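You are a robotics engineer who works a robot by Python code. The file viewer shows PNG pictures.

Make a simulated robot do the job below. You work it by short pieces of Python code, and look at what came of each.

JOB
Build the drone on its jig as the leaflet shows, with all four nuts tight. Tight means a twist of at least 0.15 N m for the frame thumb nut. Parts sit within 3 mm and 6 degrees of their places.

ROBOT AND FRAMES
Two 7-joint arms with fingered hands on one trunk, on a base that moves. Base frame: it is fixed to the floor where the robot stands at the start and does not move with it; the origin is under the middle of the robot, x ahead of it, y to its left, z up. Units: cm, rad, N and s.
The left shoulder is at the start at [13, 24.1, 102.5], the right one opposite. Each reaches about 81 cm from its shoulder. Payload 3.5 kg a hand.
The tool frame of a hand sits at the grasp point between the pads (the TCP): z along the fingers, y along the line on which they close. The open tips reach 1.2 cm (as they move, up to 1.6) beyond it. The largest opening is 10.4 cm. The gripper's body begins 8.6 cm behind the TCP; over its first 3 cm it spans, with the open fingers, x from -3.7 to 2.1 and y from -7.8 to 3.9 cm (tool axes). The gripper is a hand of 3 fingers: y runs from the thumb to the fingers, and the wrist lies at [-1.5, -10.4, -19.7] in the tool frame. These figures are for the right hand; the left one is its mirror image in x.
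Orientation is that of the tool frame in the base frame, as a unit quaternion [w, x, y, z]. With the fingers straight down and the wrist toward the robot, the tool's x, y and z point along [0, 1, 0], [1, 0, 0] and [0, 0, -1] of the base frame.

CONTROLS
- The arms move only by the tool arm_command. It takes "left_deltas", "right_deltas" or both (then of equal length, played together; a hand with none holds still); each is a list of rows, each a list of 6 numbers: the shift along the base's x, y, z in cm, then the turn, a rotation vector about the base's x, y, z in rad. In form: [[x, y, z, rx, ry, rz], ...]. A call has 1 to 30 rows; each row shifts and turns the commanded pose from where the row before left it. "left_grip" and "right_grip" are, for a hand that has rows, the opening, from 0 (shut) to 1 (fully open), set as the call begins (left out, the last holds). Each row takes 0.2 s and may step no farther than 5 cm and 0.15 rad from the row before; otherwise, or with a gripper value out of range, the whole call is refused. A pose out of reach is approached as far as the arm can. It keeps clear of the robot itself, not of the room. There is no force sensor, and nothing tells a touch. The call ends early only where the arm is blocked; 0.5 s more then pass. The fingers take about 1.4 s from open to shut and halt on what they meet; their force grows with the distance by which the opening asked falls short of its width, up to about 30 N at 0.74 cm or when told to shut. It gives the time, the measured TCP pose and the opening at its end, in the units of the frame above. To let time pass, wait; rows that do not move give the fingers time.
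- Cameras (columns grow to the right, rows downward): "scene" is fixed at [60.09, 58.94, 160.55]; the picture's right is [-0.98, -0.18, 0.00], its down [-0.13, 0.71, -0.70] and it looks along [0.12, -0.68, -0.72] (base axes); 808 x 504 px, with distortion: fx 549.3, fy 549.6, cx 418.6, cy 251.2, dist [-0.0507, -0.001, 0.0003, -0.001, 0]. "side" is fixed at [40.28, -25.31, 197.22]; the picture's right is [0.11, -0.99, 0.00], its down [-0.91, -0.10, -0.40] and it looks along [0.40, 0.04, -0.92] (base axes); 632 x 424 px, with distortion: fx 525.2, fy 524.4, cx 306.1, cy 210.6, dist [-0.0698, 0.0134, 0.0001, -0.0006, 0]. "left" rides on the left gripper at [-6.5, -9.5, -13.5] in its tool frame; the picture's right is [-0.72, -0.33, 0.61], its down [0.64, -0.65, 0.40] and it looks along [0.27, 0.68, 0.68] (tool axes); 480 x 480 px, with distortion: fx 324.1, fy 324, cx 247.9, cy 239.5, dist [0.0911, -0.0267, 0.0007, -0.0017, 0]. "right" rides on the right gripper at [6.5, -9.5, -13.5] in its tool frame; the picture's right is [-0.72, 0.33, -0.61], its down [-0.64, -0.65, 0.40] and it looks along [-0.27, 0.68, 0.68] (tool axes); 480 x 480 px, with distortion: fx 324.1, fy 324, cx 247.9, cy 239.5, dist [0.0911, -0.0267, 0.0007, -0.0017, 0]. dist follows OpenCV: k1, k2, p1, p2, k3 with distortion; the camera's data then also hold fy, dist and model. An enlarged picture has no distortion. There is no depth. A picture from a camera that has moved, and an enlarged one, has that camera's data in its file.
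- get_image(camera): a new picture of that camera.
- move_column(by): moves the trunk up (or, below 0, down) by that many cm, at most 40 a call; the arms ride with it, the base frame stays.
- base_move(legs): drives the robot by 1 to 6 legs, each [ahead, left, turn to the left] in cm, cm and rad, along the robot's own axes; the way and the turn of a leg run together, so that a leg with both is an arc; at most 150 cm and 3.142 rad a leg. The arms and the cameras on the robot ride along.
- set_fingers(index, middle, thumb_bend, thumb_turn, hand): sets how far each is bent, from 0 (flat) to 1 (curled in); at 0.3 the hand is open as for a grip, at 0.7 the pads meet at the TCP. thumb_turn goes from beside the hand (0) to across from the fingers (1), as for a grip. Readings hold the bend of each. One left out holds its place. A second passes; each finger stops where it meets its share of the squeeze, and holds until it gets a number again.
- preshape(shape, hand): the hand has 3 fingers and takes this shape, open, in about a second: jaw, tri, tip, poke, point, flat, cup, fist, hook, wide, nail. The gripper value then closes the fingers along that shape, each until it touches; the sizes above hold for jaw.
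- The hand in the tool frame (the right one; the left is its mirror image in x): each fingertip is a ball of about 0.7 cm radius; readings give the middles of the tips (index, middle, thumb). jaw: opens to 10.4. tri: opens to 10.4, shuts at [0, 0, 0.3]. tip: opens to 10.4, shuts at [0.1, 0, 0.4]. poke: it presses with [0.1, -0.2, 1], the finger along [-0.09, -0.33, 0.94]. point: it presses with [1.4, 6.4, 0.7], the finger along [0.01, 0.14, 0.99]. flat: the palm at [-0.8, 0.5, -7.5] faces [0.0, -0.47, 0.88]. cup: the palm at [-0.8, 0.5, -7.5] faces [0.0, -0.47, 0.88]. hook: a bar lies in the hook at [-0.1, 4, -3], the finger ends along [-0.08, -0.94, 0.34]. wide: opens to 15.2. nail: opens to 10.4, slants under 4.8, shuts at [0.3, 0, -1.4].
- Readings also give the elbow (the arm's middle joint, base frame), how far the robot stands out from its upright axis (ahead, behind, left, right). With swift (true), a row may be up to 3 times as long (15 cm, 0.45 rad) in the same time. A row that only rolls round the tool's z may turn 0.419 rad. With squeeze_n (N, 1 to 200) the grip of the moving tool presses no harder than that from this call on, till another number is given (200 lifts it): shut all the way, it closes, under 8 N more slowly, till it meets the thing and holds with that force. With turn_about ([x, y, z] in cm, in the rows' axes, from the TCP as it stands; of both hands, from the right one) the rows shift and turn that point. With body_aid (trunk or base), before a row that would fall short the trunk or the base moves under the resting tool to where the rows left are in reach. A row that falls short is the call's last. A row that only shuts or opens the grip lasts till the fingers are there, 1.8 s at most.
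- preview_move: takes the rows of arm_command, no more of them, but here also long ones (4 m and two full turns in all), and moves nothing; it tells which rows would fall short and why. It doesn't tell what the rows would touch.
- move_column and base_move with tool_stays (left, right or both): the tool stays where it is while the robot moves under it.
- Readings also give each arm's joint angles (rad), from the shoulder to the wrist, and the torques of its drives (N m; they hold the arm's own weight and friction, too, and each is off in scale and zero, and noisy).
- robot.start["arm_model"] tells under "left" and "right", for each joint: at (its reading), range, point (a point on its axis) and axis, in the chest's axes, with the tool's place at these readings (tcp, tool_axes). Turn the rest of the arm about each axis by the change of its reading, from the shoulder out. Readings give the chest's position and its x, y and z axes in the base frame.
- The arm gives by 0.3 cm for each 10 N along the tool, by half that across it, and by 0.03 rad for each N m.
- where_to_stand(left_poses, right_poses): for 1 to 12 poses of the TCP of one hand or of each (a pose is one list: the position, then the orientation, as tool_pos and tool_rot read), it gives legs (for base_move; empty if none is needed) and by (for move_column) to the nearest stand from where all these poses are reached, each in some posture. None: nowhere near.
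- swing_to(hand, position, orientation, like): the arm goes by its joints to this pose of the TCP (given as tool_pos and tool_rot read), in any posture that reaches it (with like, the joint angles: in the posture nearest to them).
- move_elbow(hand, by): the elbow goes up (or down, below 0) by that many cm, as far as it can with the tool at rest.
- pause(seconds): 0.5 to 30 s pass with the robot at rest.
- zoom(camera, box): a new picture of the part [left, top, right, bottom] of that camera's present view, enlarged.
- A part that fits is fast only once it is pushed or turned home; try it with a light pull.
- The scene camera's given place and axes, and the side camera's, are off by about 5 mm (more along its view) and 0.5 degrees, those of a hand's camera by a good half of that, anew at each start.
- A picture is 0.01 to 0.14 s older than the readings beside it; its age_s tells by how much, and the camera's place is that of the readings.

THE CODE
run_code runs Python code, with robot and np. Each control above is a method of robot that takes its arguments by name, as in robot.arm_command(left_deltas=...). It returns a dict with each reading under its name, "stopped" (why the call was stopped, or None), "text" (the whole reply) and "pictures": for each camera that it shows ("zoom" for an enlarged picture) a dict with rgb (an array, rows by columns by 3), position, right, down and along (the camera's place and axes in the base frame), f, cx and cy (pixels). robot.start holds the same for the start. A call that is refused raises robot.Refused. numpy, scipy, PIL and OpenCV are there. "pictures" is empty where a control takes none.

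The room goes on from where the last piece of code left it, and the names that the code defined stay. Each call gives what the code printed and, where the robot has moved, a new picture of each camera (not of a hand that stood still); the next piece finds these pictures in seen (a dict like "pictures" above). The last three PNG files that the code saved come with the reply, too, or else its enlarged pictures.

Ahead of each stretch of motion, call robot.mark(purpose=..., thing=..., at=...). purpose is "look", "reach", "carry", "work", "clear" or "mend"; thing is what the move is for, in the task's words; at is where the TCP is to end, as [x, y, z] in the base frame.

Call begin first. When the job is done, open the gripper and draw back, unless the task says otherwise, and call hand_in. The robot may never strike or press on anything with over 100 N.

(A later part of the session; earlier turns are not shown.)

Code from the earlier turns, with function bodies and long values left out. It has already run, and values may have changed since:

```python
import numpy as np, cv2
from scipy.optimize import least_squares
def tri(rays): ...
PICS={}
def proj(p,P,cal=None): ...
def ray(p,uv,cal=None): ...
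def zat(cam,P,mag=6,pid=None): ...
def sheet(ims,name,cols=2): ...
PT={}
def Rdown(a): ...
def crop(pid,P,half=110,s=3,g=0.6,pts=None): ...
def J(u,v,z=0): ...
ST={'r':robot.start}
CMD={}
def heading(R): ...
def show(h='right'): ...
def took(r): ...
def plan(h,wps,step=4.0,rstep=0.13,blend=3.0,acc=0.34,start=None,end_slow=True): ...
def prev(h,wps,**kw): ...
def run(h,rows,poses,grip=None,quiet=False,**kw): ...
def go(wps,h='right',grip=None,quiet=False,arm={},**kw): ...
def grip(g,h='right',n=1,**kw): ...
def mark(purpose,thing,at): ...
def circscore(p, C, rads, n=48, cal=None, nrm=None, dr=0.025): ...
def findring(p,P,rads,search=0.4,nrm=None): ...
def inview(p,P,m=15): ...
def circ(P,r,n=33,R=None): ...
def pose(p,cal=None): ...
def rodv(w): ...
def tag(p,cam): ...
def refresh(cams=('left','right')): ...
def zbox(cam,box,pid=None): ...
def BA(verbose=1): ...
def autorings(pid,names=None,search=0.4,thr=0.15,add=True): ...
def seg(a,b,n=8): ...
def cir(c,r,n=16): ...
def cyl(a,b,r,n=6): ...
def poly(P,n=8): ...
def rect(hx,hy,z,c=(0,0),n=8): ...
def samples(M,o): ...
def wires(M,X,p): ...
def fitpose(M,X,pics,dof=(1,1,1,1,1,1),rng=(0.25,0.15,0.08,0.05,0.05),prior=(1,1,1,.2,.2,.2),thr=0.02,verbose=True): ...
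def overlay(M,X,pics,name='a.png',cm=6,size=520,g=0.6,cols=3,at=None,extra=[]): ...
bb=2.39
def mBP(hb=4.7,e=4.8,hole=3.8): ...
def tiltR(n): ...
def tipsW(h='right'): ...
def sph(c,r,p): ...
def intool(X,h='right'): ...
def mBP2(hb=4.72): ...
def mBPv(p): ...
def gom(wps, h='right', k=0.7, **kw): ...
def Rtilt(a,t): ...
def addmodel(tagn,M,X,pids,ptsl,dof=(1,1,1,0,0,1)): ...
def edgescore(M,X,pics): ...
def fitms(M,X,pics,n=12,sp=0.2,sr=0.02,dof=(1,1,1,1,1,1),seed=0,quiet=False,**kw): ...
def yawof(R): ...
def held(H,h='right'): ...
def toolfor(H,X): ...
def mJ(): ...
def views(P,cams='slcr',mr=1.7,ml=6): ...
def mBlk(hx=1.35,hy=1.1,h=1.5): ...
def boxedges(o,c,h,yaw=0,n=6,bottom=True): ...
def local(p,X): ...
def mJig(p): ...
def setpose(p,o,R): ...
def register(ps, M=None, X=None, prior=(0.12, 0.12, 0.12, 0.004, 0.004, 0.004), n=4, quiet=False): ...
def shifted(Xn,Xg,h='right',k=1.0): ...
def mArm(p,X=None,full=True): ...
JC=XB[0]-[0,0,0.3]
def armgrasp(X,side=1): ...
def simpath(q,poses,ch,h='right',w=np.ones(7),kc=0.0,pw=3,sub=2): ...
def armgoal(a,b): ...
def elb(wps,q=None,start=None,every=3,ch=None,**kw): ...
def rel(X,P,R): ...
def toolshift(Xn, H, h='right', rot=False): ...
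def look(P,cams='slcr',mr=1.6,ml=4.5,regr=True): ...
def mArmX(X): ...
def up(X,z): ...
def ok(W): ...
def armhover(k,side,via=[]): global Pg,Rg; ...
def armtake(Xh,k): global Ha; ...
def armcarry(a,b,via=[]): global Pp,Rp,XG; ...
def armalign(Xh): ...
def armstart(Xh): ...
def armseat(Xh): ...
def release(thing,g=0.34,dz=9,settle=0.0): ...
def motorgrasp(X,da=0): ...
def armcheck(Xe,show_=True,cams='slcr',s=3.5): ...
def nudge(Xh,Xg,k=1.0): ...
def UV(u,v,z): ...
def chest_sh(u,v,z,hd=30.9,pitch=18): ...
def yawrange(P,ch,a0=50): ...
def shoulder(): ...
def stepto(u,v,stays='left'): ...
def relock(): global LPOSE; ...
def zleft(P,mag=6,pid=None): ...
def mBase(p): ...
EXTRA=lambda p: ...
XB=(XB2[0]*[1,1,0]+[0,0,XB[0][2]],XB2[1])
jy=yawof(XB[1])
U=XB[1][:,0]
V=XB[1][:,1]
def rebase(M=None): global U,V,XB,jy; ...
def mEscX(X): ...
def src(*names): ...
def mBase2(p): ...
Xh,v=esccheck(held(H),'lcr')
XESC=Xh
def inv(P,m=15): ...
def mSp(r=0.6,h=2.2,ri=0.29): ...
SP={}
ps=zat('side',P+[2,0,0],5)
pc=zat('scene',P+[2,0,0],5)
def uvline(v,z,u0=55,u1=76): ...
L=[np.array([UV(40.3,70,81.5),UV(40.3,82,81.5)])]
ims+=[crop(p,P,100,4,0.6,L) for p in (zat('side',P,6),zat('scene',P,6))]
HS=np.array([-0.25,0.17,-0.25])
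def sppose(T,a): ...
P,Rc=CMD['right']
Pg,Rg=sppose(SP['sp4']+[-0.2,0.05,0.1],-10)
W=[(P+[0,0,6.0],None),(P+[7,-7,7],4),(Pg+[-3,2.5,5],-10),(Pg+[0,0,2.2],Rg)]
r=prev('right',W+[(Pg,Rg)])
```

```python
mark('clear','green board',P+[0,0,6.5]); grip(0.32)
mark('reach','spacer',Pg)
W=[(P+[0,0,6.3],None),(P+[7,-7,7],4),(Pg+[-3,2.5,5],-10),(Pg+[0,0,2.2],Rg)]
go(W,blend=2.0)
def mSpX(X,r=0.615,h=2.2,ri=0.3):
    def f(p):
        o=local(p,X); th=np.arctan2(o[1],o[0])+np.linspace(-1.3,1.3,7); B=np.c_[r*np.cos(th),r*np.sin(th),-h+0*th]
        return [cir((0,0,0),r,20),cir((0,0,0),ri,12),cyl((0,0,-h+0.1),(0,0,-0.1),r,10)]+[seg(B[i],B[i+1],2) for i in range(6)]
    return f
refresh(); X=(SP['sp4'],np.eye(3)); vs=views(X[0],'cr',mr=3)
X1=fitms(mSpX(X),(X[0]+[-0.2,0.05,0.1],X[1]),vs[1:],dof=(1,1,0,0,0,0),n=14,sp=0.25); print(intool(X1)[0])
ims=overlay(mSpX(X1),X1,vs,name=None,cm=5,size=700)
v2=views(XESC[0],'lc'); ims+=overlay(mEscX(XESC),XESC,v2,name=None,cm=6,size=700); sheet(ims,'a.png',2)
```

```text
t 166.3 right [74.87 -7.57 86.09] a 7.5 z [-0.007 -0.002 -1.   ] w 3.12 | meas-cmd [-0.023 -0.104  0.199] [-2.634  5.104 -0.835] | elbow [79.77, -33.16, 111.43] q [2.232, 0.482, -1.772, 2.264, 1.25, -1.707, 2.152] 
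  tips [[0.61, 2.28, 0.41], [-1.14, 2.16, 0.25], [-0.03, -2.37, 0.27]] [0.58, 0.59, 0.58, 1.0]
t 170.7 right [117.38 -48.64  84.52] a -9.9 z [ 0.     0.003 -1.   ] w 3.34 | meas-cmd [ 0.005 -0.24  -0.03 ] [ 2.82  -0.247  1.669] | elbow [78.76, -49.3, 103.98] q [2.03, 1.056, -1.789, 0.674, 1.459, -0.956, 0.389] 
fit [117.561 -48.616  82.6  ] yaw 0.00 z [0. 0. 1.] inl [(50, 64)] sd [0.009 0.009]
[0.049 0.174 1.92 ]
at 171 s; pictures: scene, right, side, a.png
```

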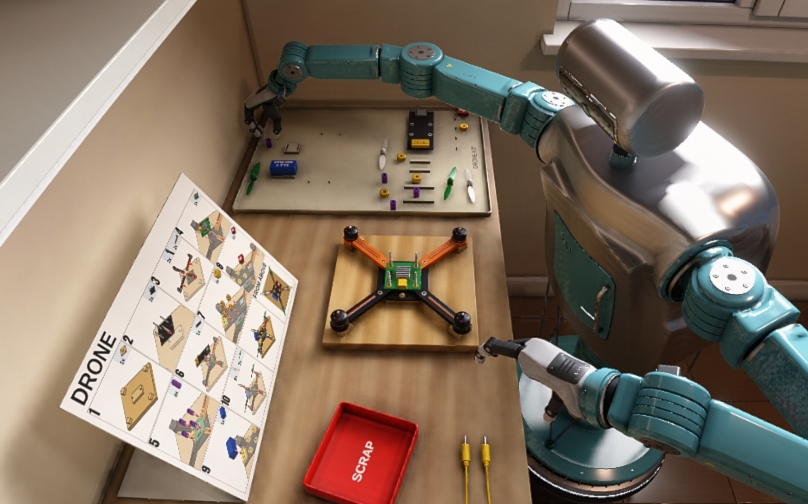

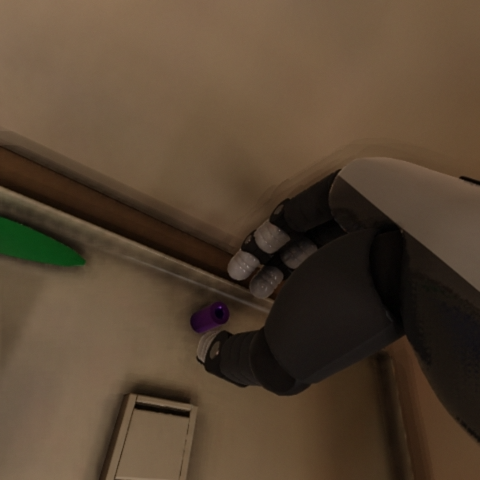

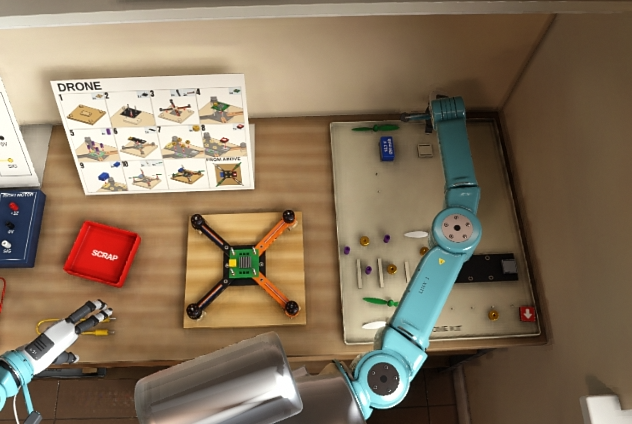

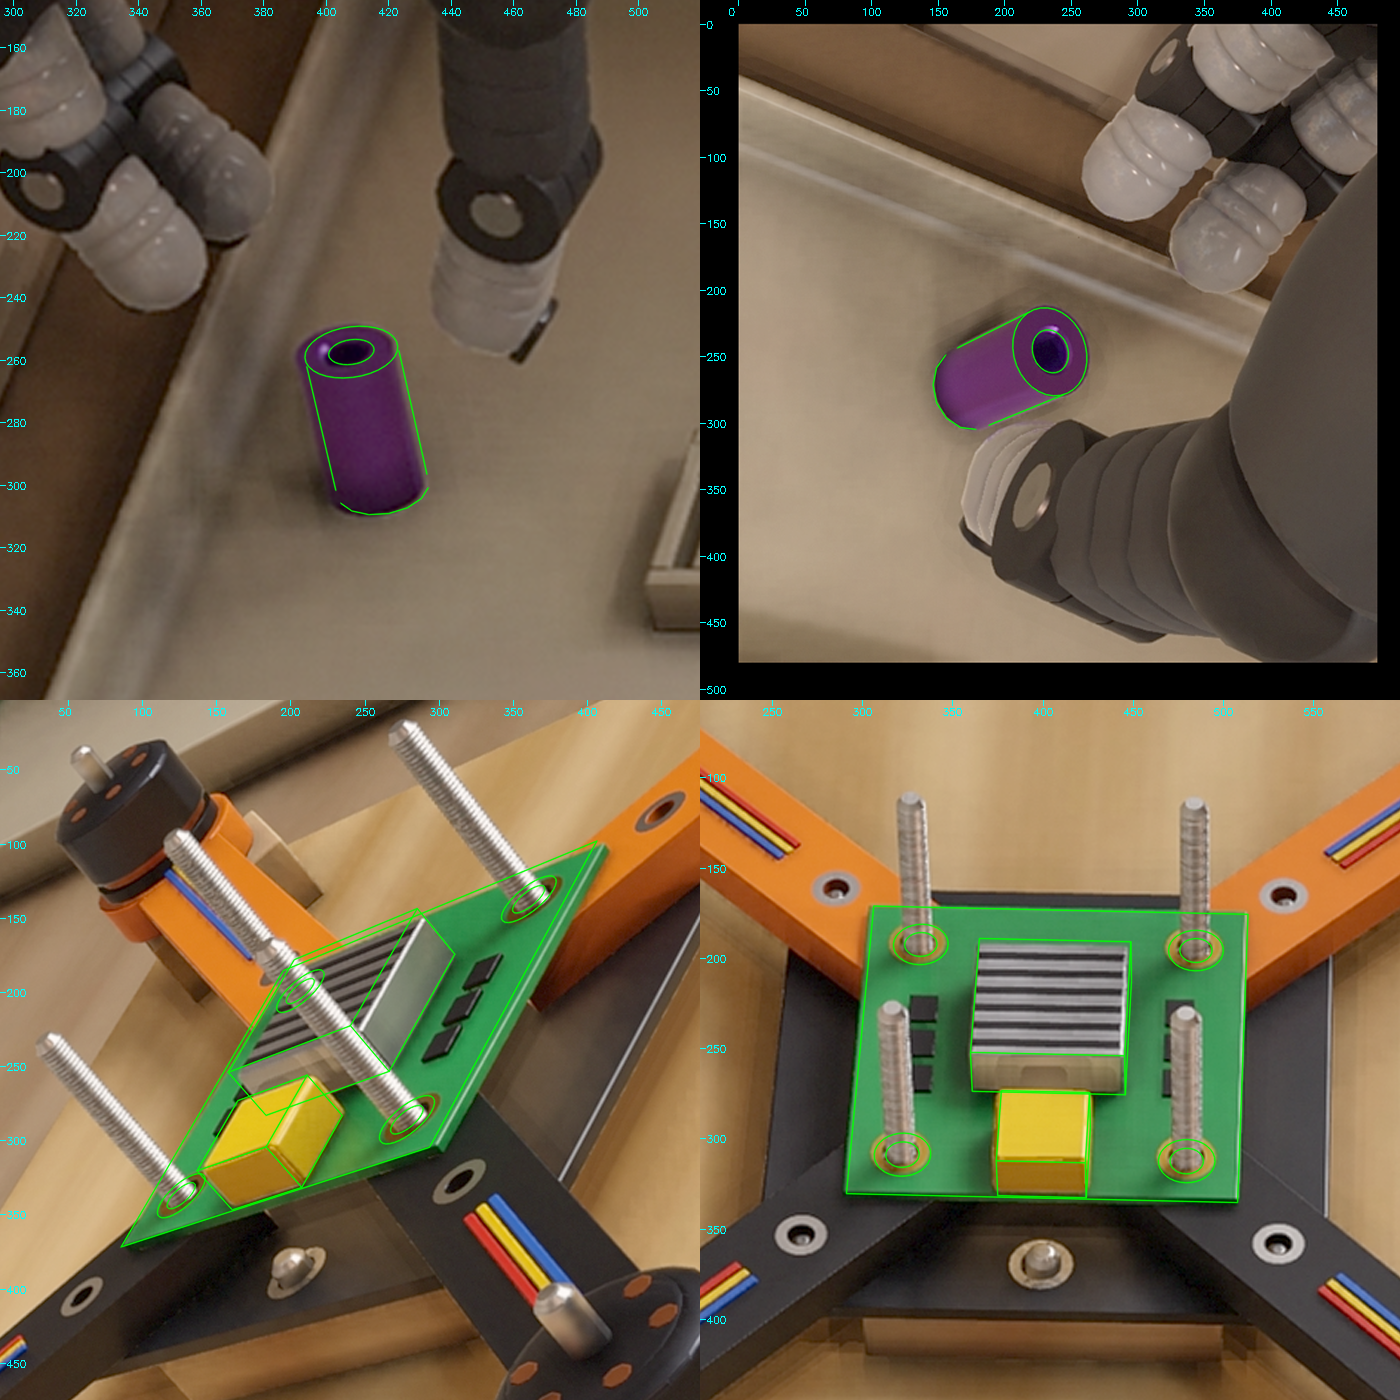

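```python
Pg,Rg=toolshift(X1,HS)
go([(Pg+[0,0,1.2],None),(Pg,None)],grip=0.24,step=2,blend=0.6)
grip(0.0,squeeze_n=8)
def spfit(Xe,cams='r',dof=(1,1,1,1,1,0),prior=(.3,.3,.15,.15,.15,.1),**kw):
    refresh(); vs=views(Xe[0]-[0,0,1],'cr',mr=3)
    X=fitms(mSpX(Xe),Xe,[v for c,v in zip('cr',vs) if c in cams],dof=dof,n=14,sp=0.15,sr=0.04,prior=prior); c,Rr=intool(X); print('in tool',c,'axis',Rr[:,2])
    overlay(mSpX(X),X,vs,cm=3.5,size=700,at=X[0]-[0,0,1]); return X
X2=spfit(X1)
```

```text
t 171.7 right [117.48 -48.16  82.38] a -9.9 z [ 0.002  0.001 -1.   ] w 2.49 | meas-cmd [ 0.049 -0.06  -0.   ] [ 1.286 -1.533  1.669] | elbow [78.73, -49.51, 102.92] q [1.974, 1.052, -1.78, 0.674, 1.463, -0.911, 0.41] 
t 173.0 right [117.45 -48.14  82.36] a -9.9 z [ 0.002  0.001 -1.   ] w 0.39 | meas-cmd [ 0.019 -0.04  -0.02 ] [ 1.286 -1.533  1.669] | elbow [79.17, -49.4, 103.44] q [1.974, 1.054, -1.78, 0.677, 1.461, -0.911, 0.412] 
  tips [[0.66, 0.62, 0.39], [-1.1, 1.02, 0.46], [0.15, -1.25, 0.32]] [0.7, 0.68, 0.67, 1.0]
fit [117.857 -48.909  82.472] yaw 1.35 z [ 0.277 -0.1    0.956] inl [(31, 39)] sd [0.082 0.081 0.128 0.021 0.019]
in tool [-0.688  0.534 -0.113] axis [-0.05   0.291 -0.955]
at 173 s; pictures: scene, right, side, a.png
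```

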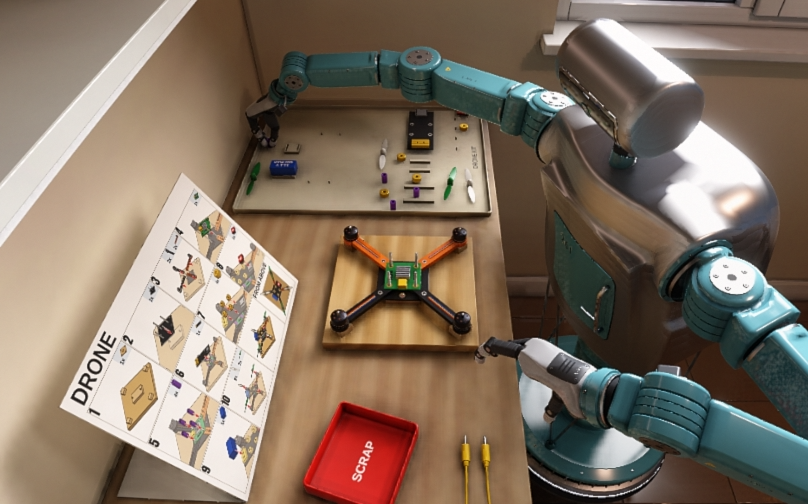

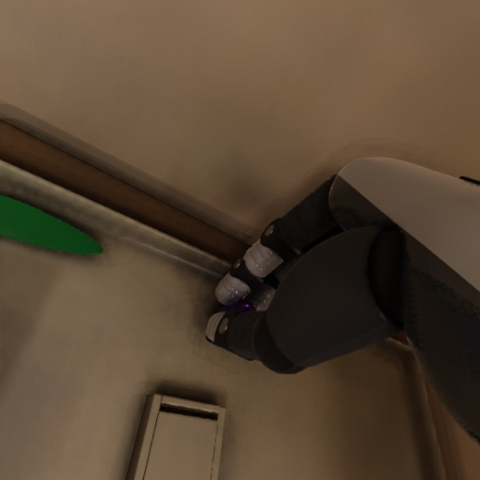

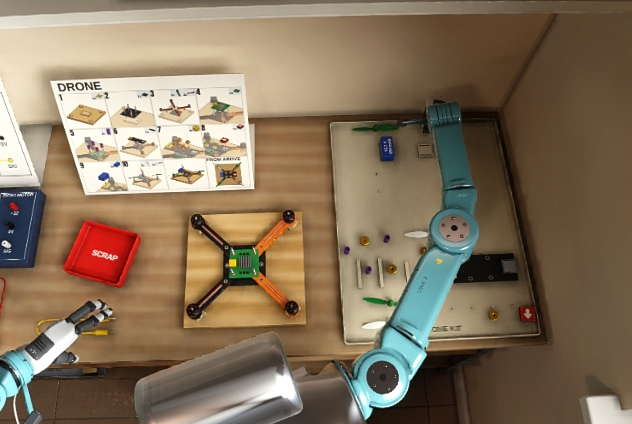

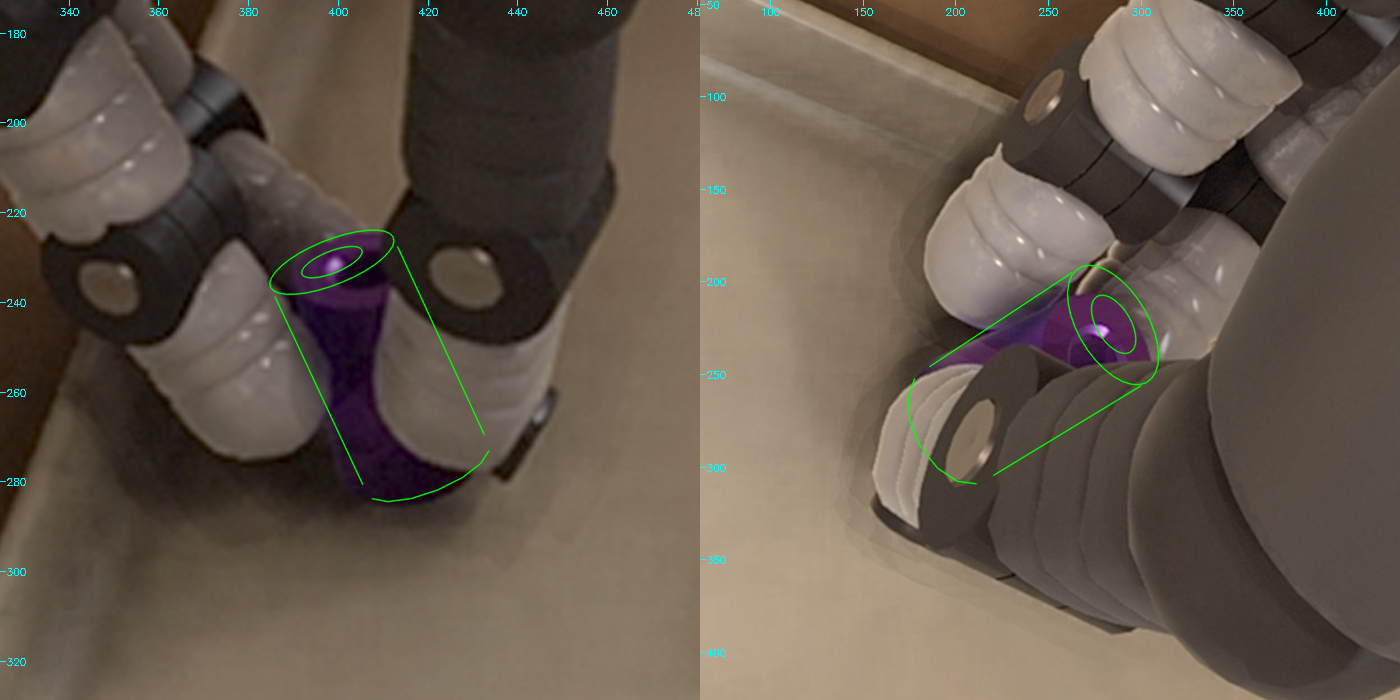

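```python
P,Rc=CMD['right']
mark('carry','spacer',J(-2.39,2.39,3.5))
go([(P+[-0.5,0,3],None)],step=2)
H=(np.array([-0.42,0.0,-0.1]),Rdown(-90))
refresh(); Xe=held(H); vs=views(Xe[0]-[0,0,1],'cr',mr=3)
overlay(mSpX(Xe),Xe,vs,cm=3.5,size=700,at=Xe[0]-[0,0,1]); print(ST['r']['right_fingertips'])
vs=views(JC+[0,0,2],'sc')
BZ0=1.4; EXTRA=lambda p:[]
rebase(); print(XB[0],jy)
XESC=fitms(mEscX(XESC),XESC,vs,n=6,sp=0.05,sr=0.005); print(XESC[0]-XB[0])
```

```text
t 174.3 right [116.91 -48.12  85.41] a -9.9 z [ 0.003  0.003 -1.   ] w 0.42 | meas-cmd [-0.021 -0.02   0.03 ] [ 2.573 -3.066  1.669] | elbow [78.05, -50.31, 104.23] q [2.051, 1.089, -1.77, 0.749, 1.407, -0.986, 0.436] 
[[0.56, 0.51, 0.31], [-1.1, 1.02, 0.46], [0.03, -0.86, 0.22]]
fit [75.    -7.594 83.541] yaw -81.45 z [0. 0. 1.] inl [(157, 178), (152, 166)] sd [0.005 0.006 0.001]
[75.    -7.594 83.541] -81.44549706497682
fit [75.023 -7.681 84.622] yaw 98.80 z [-0.014  0.005  1.   ] inl [(173, 198), (172, 195)] sd [0.005 0.006 0.01  0.003 0.004 0.002]
[ 0.023 -0.087  1.081]
at 174 s; pictures: scene, right, side, a.png
```

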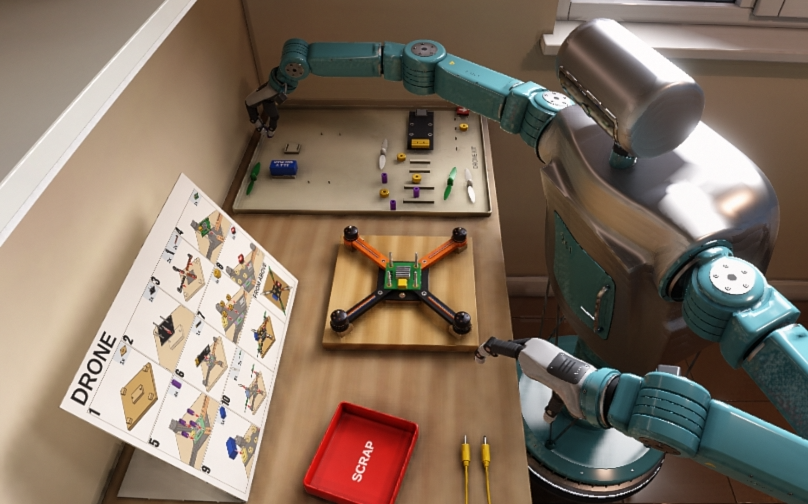

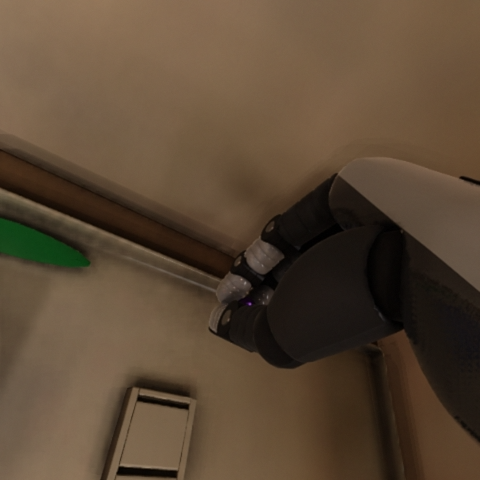

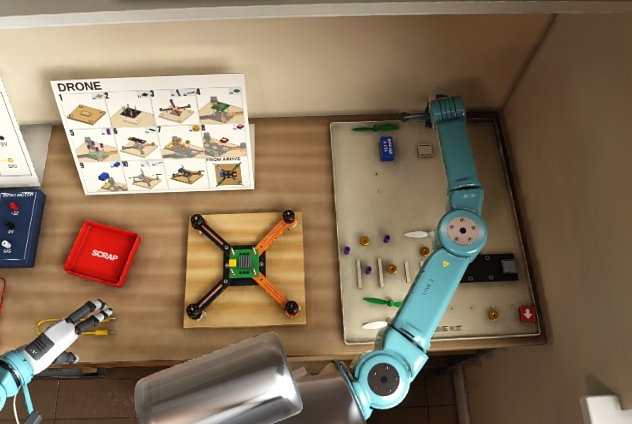

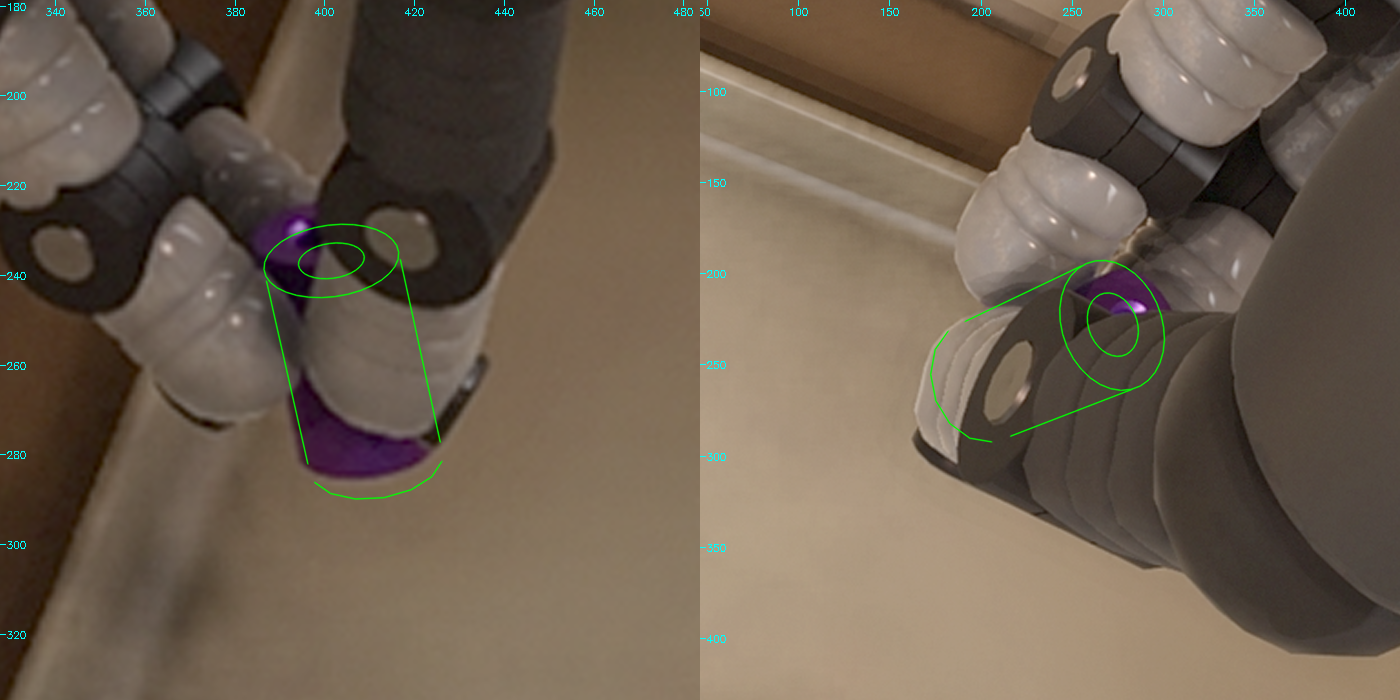

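```python
def bolt(a,b,z=4.72): return XB[0]+XB[1]@[a*bb,b*bb,z]
def xform(M,c,R):
    out=[]
    for m in M:
        if m[0]=='s': out.append(('s',c+R@m[1],c+R@m[2],m[3]))
        elif m[0]=='c': out.append(('c',c+R@m[1],m[2],m[3]))
        else: out.append(('y',c+R@m[1],c+R@m[2],m[3],m[4]))
    return out
ESCL=(XB[1].T@(XESC[0]-XB[0]),XB[1].T@XESC[1])
EXTRA=lambda p:xform(mEscX(XESC)(p),*ESCL)
relock()
H=(np.array([-0.58,0.02,-0.2]),Rdown(-90))
T=bolt(-1,1)+[0,0,2.2+0.5]; Rt=Rdown(53.5); Pt=T+[-0.1,0,0.15]-Rt@H[0]
P,Rc=CMD['right']
W=[(P+[-8,6,5],0),(Pt+[4,-5,1.5],46),(Pt,Rt)]
if ok(W):
    go(W)
    v=look(T-[0,0,2],'lcr',mr=2.5,ml=6,regr=False); Xe=held(H)
    overlay(mSpX(Xe),Xe,list(v.values()),cm=3.5,size=620,at=T-[0,0,2],extra=[(mBase,XB)]); print(ST['r']['right_fingertips'])
```

```text
reg left [ 0.017 -0.162 -0.015] [-5.835 -3.686 -3.808] score 0.146
18 rows: every row is in reach
elbow min z 101 max u 68 end [ 82. -38. 101.] min margins [0.88 1.06 0.84 0.3  1.52 0.41 1.96] q end [ 1.8   0.66 -1.15  2.19  1.15 -1.6   1.03]
t 178.4 right [76.32 -4.67 90.86] a 53.5 z [ 0.003  0.001 -1.   ] w 0.26 | meas-cmd [-0.11  -0.124 -0.051] [ 1.273 -2.525  0.499] | elbow [79.92, -40.48, 111.36] q [2.255, 0.726, -1.686, 2.194, 1.286, -1.222, 1.168] 
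reg left [ 0.058 -0.03  -0.039] [-2.185 -4.121  1.483] score 0.121
[[0.5, 0.23, 0.2], [-1.09, 0.78, 0.42], [-0.03, -0.76, 0.31]]
at 178 s; pictures: scene, right, side, a.png
```

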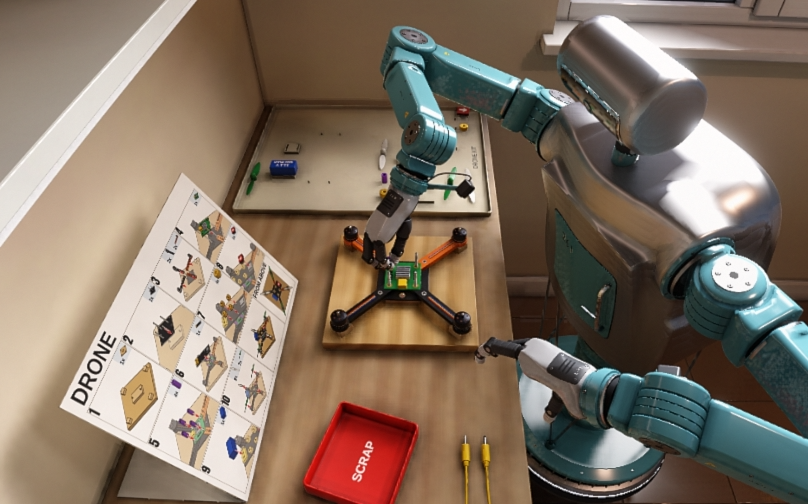

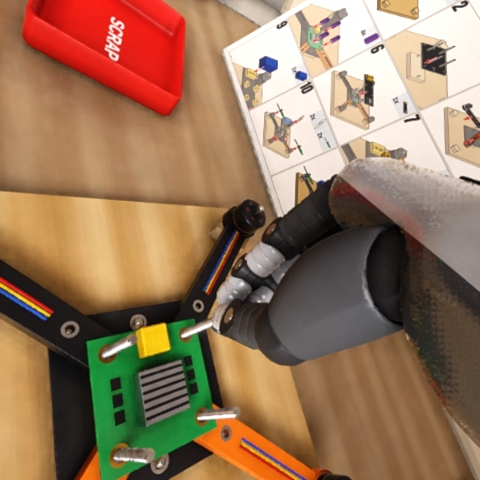

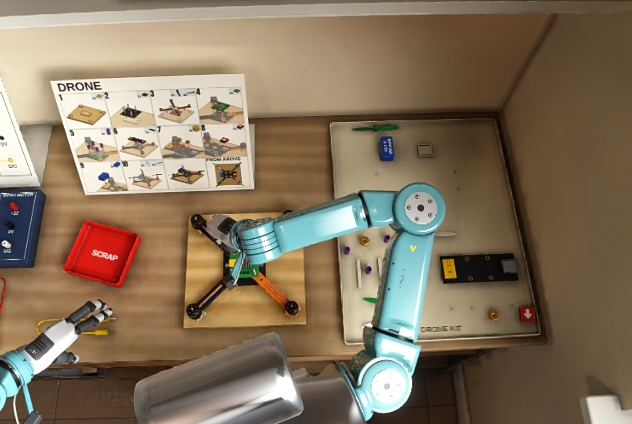

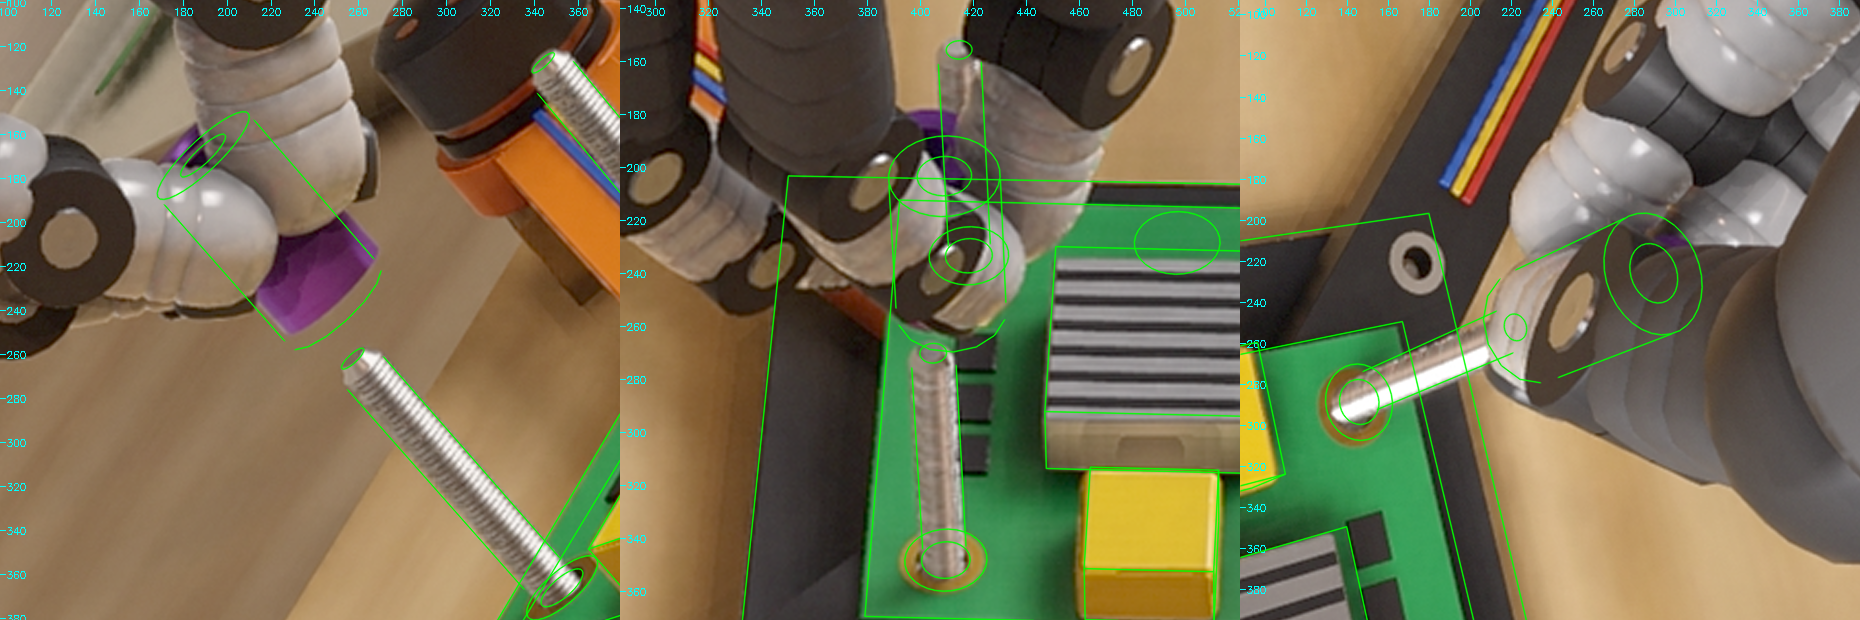

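```python
C=Xe[0]-[0,0,0.8]
ims=[crop(v['l'],C,100,4,0.6),crop(v['c'],C,66,6,0.45),crop(v['r'],C,80,5,0.45)]
s_=zat('side',C,6); ims.append(crop(s_,C,100,4,0.6,[Xe[0][None]]))
sheet(ims,'a.png',2)
for k in 'lcr': o=pose(v[k])[0]; d=C-o; print(k,o,np.linalg.norm(d),'heading',np.degrees(np.arctan2(d[1],d[0])),'elev',np.degrees(np.arcsin(d[2]/np.linalg.norm(d))))
```

```text
l [ 38.034  20.089 103.588] 48.05912767711832 heading -32.91040798067325 elev -16.100149878215845
c [ 60.316  59.244 160.509] 96.610798090381 heading -75.61066017705653 elev -46.64605299395474
r [ 66.075  -8.417 103.963] 17.732293407424404 heading 17.67903195031095 elev -50.60178202031957
at 178 s; pictures: a.png
```

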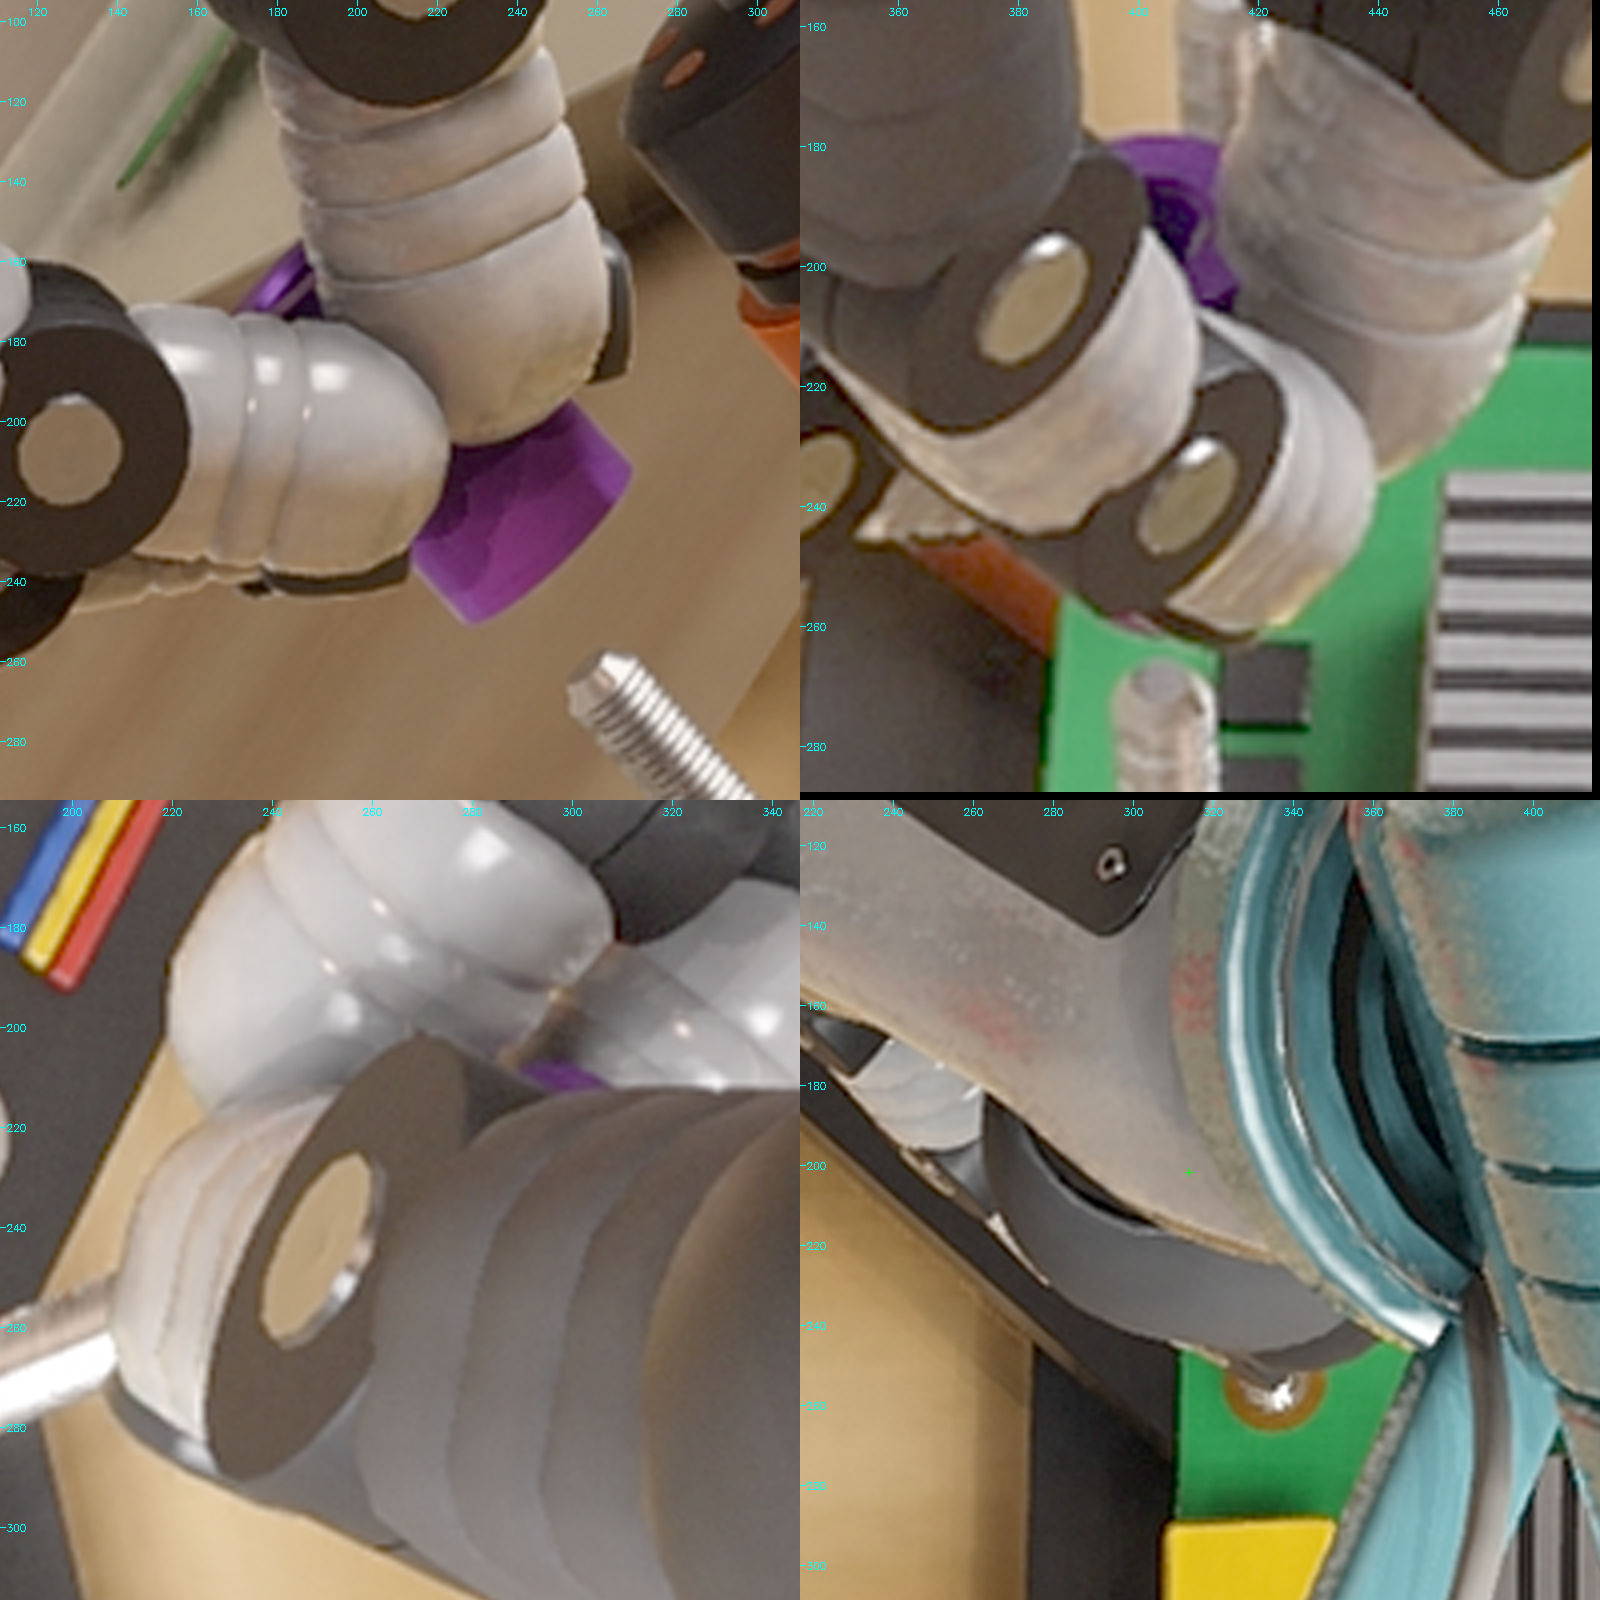

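```python
def dpoly(q,uv):
    a=uv[:-1];d=uv[1:]-a; t=np.clip(((q-a)*d).sum(1)/(d*d).sum(1),0,1); e=q-(a+t[:,None]*d); n=np.linalg.norm(e,axis=1); i=n.argmin()
    return n[i]*np.sign(d[i,0]*e[i,1]-d[i,1]*e[i,0]+1e-12)
def fitpts(curves,X,obs,prior=(.5,.5,.5,.2,.2,1e-3),sig=0.8):
    def Xof(x): return X[0]+x[:3],rodv(x[3:])@X[1]
    def res(x):
        Y=Xof(x); r=[]
        for p,name,pts in obs:
            L=wires([curves[name]],Y,p)
            for q in pts: r.append(min((dpoly(np.array(q,float),proj(p,l)) for l in L),key=abs)/sig)
        return np.r_[r,x/np.array(prior)]
    s=least_squares(res,np.zeros(6),diff_step=None,x_scale=np.array(prior),loss='soft_l1'); Y=Xof(s.x)
    print('res',(res(s.x)[:-6]*sig).round(1),'sd',np.sqrt(np.diag(np.linalg.inv(s.jac.T@s.jac))).round(3)); return Y
CS={'top':cir((0,0,0),0.615),'hole':cir((0,0,0),0.3),'bot':cir((0,0,-2.2),0.615),'side':cyl((0,0,-2.3),(0,0,0.1),0.615)}
obs=[(v['l'],'bot',[(231,250.3),(243,244),(253,235),(263,224),(268.7,213)]),(v['l'],'side',[(214,232.5),(226,246.5),(254,195),(266,208.5)]),(v['l'],'top',[(170,172),(178,163),(186,155.5)]),
     (v['c'],'top',[(396,179.3),(403,178),(412,179.2),(412,206.5)]),(v['c'],'hole',[(404,185),(412.5,193),(407,199.5)]),(v['c'],'bot',[(396,259.3),(401,261)])]
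Y=fitpts(CS,(Xe[0]+[0.2,-0.15,0.1],Xe[1]),obs)
bt=tri([ray(v['l'],(258.5,263.5)),ray(v['c'],(404.5,269.5))]); print('bolt',bt,bolt(-1,1))
B=Y[0]-2.2*Y[1][:,2]; print('bottom-bolt',B-bt[0],'axis',Y[1][:,2],'tool',intool(Y)[0])
overlay(mSpX(Y),Y,list(v.values()),cm=2.5,size=620,at=T-[0,0,1.3])
```

```text
res [ 0.9  0.4 -0.3 -0.6 -0.2  0.2  0.2 -0.1  0.3  0.5 -0.1 -0.4  0.2  0.5  0.5  0.8  1.  -0.1  0.2  0.3  0.6] sd [0.023 0.028 0.018 0.017 0.026 0.001]
bolt (array([77.032, -4.91 , 88.202]), [0.022106267752924118, 0.022106267752921658]) [77.008 -4.875 88.261]
bottom-bolt [-0.032 -0.332  0.712] axis [ 0.026 -0.031  0.999] tool [-0.973 -0.075 -0.251]
at 178 s; pictures: a.png
```

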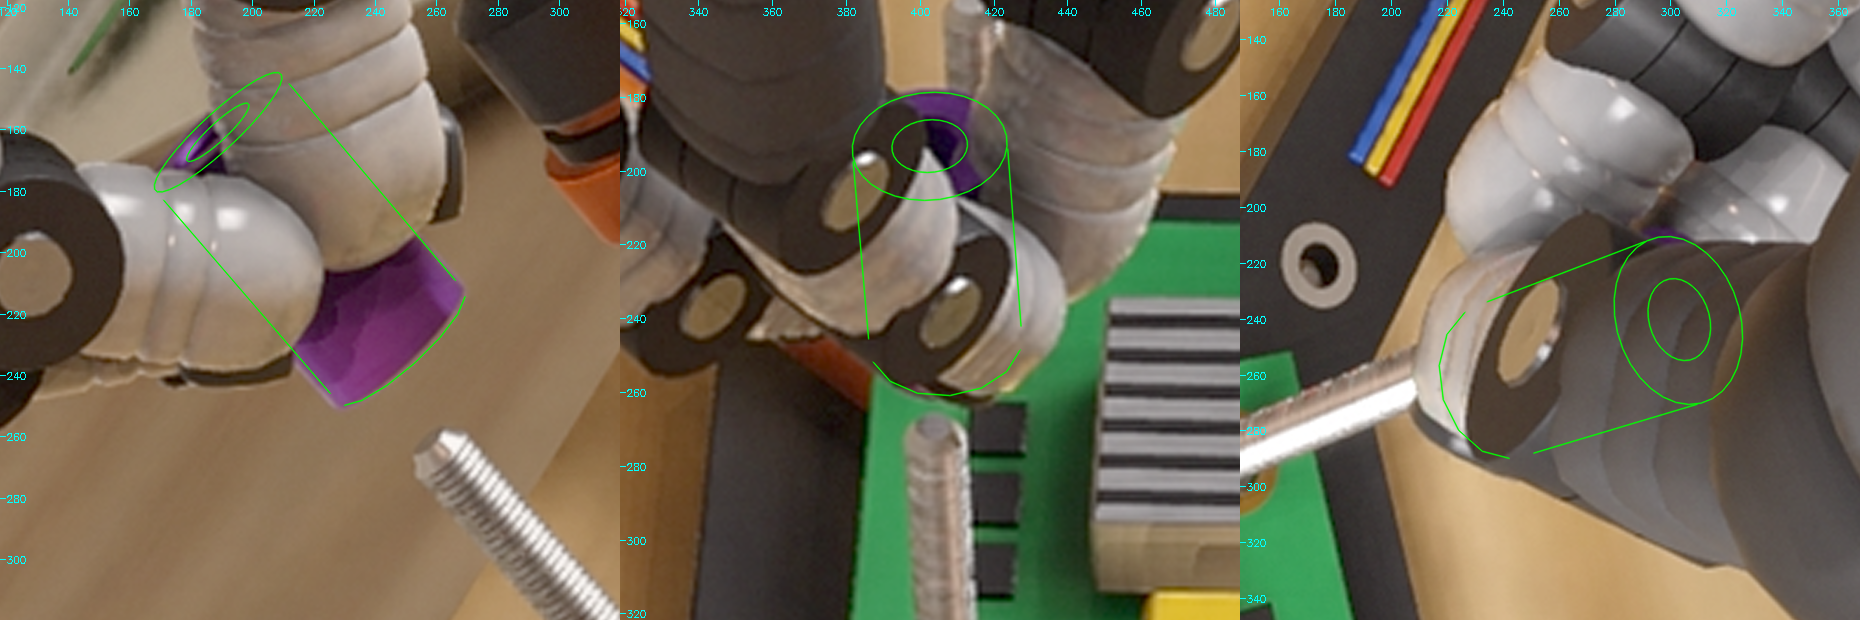

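```python
H=intool(Y); P,Rc=CMD['right']; d=bt[0]+[0,0,0.2]-B
go([(P+d,None)],step=1.5,arm=dict(squeeze_n=4)); print(ST['r']['right_fingertips'])
v=look(T-[0,0,2],'lcr',mr=2.5,ml=6,regr=False); Xe=held(H)
C=Xe[0]-[0,0,1.1]
ims=[crop(v['l'],C,100,4,0.6),crop(v['c'],C,66,6,0.45)]+[crop(v['l'],C,100,4,0.6,wires(mSpX(Xe),Xe,v['l'])),crop(v['c'],C,66,6,0.45,wires(mSpX(Xe),Xe,v['c']))]
sheet(ims,'a.png',2); print(Xe[0]-2.2*Xe[1][:,2]-bt[0])
```

```text
t 179.0 right [76.41 -4.22 90.42] a 53.5 z [ 0.001  0.002 -1.   ] w 0.41 | meas-cmd [-0.052 -0.006  0.021] [ 1.899 -0.626  0.499] | elbow [79.9, -39.94, 111.05] q [2.243, 0.71, -1.691, 2.189, 1.265, -1.216, 1.18] 
[[0.68, 0.46, 0.18], [-1.02, 0.77, 0.3], [-0.08, -0.76, 0.25]]
reg left [ 0.015  0.026 -0.006] [-1.909 -2.481  0.547] score 0.121
[0.054 0.119 0.27 ]
at 179 s; pictures: scene, right, side, a.png
```

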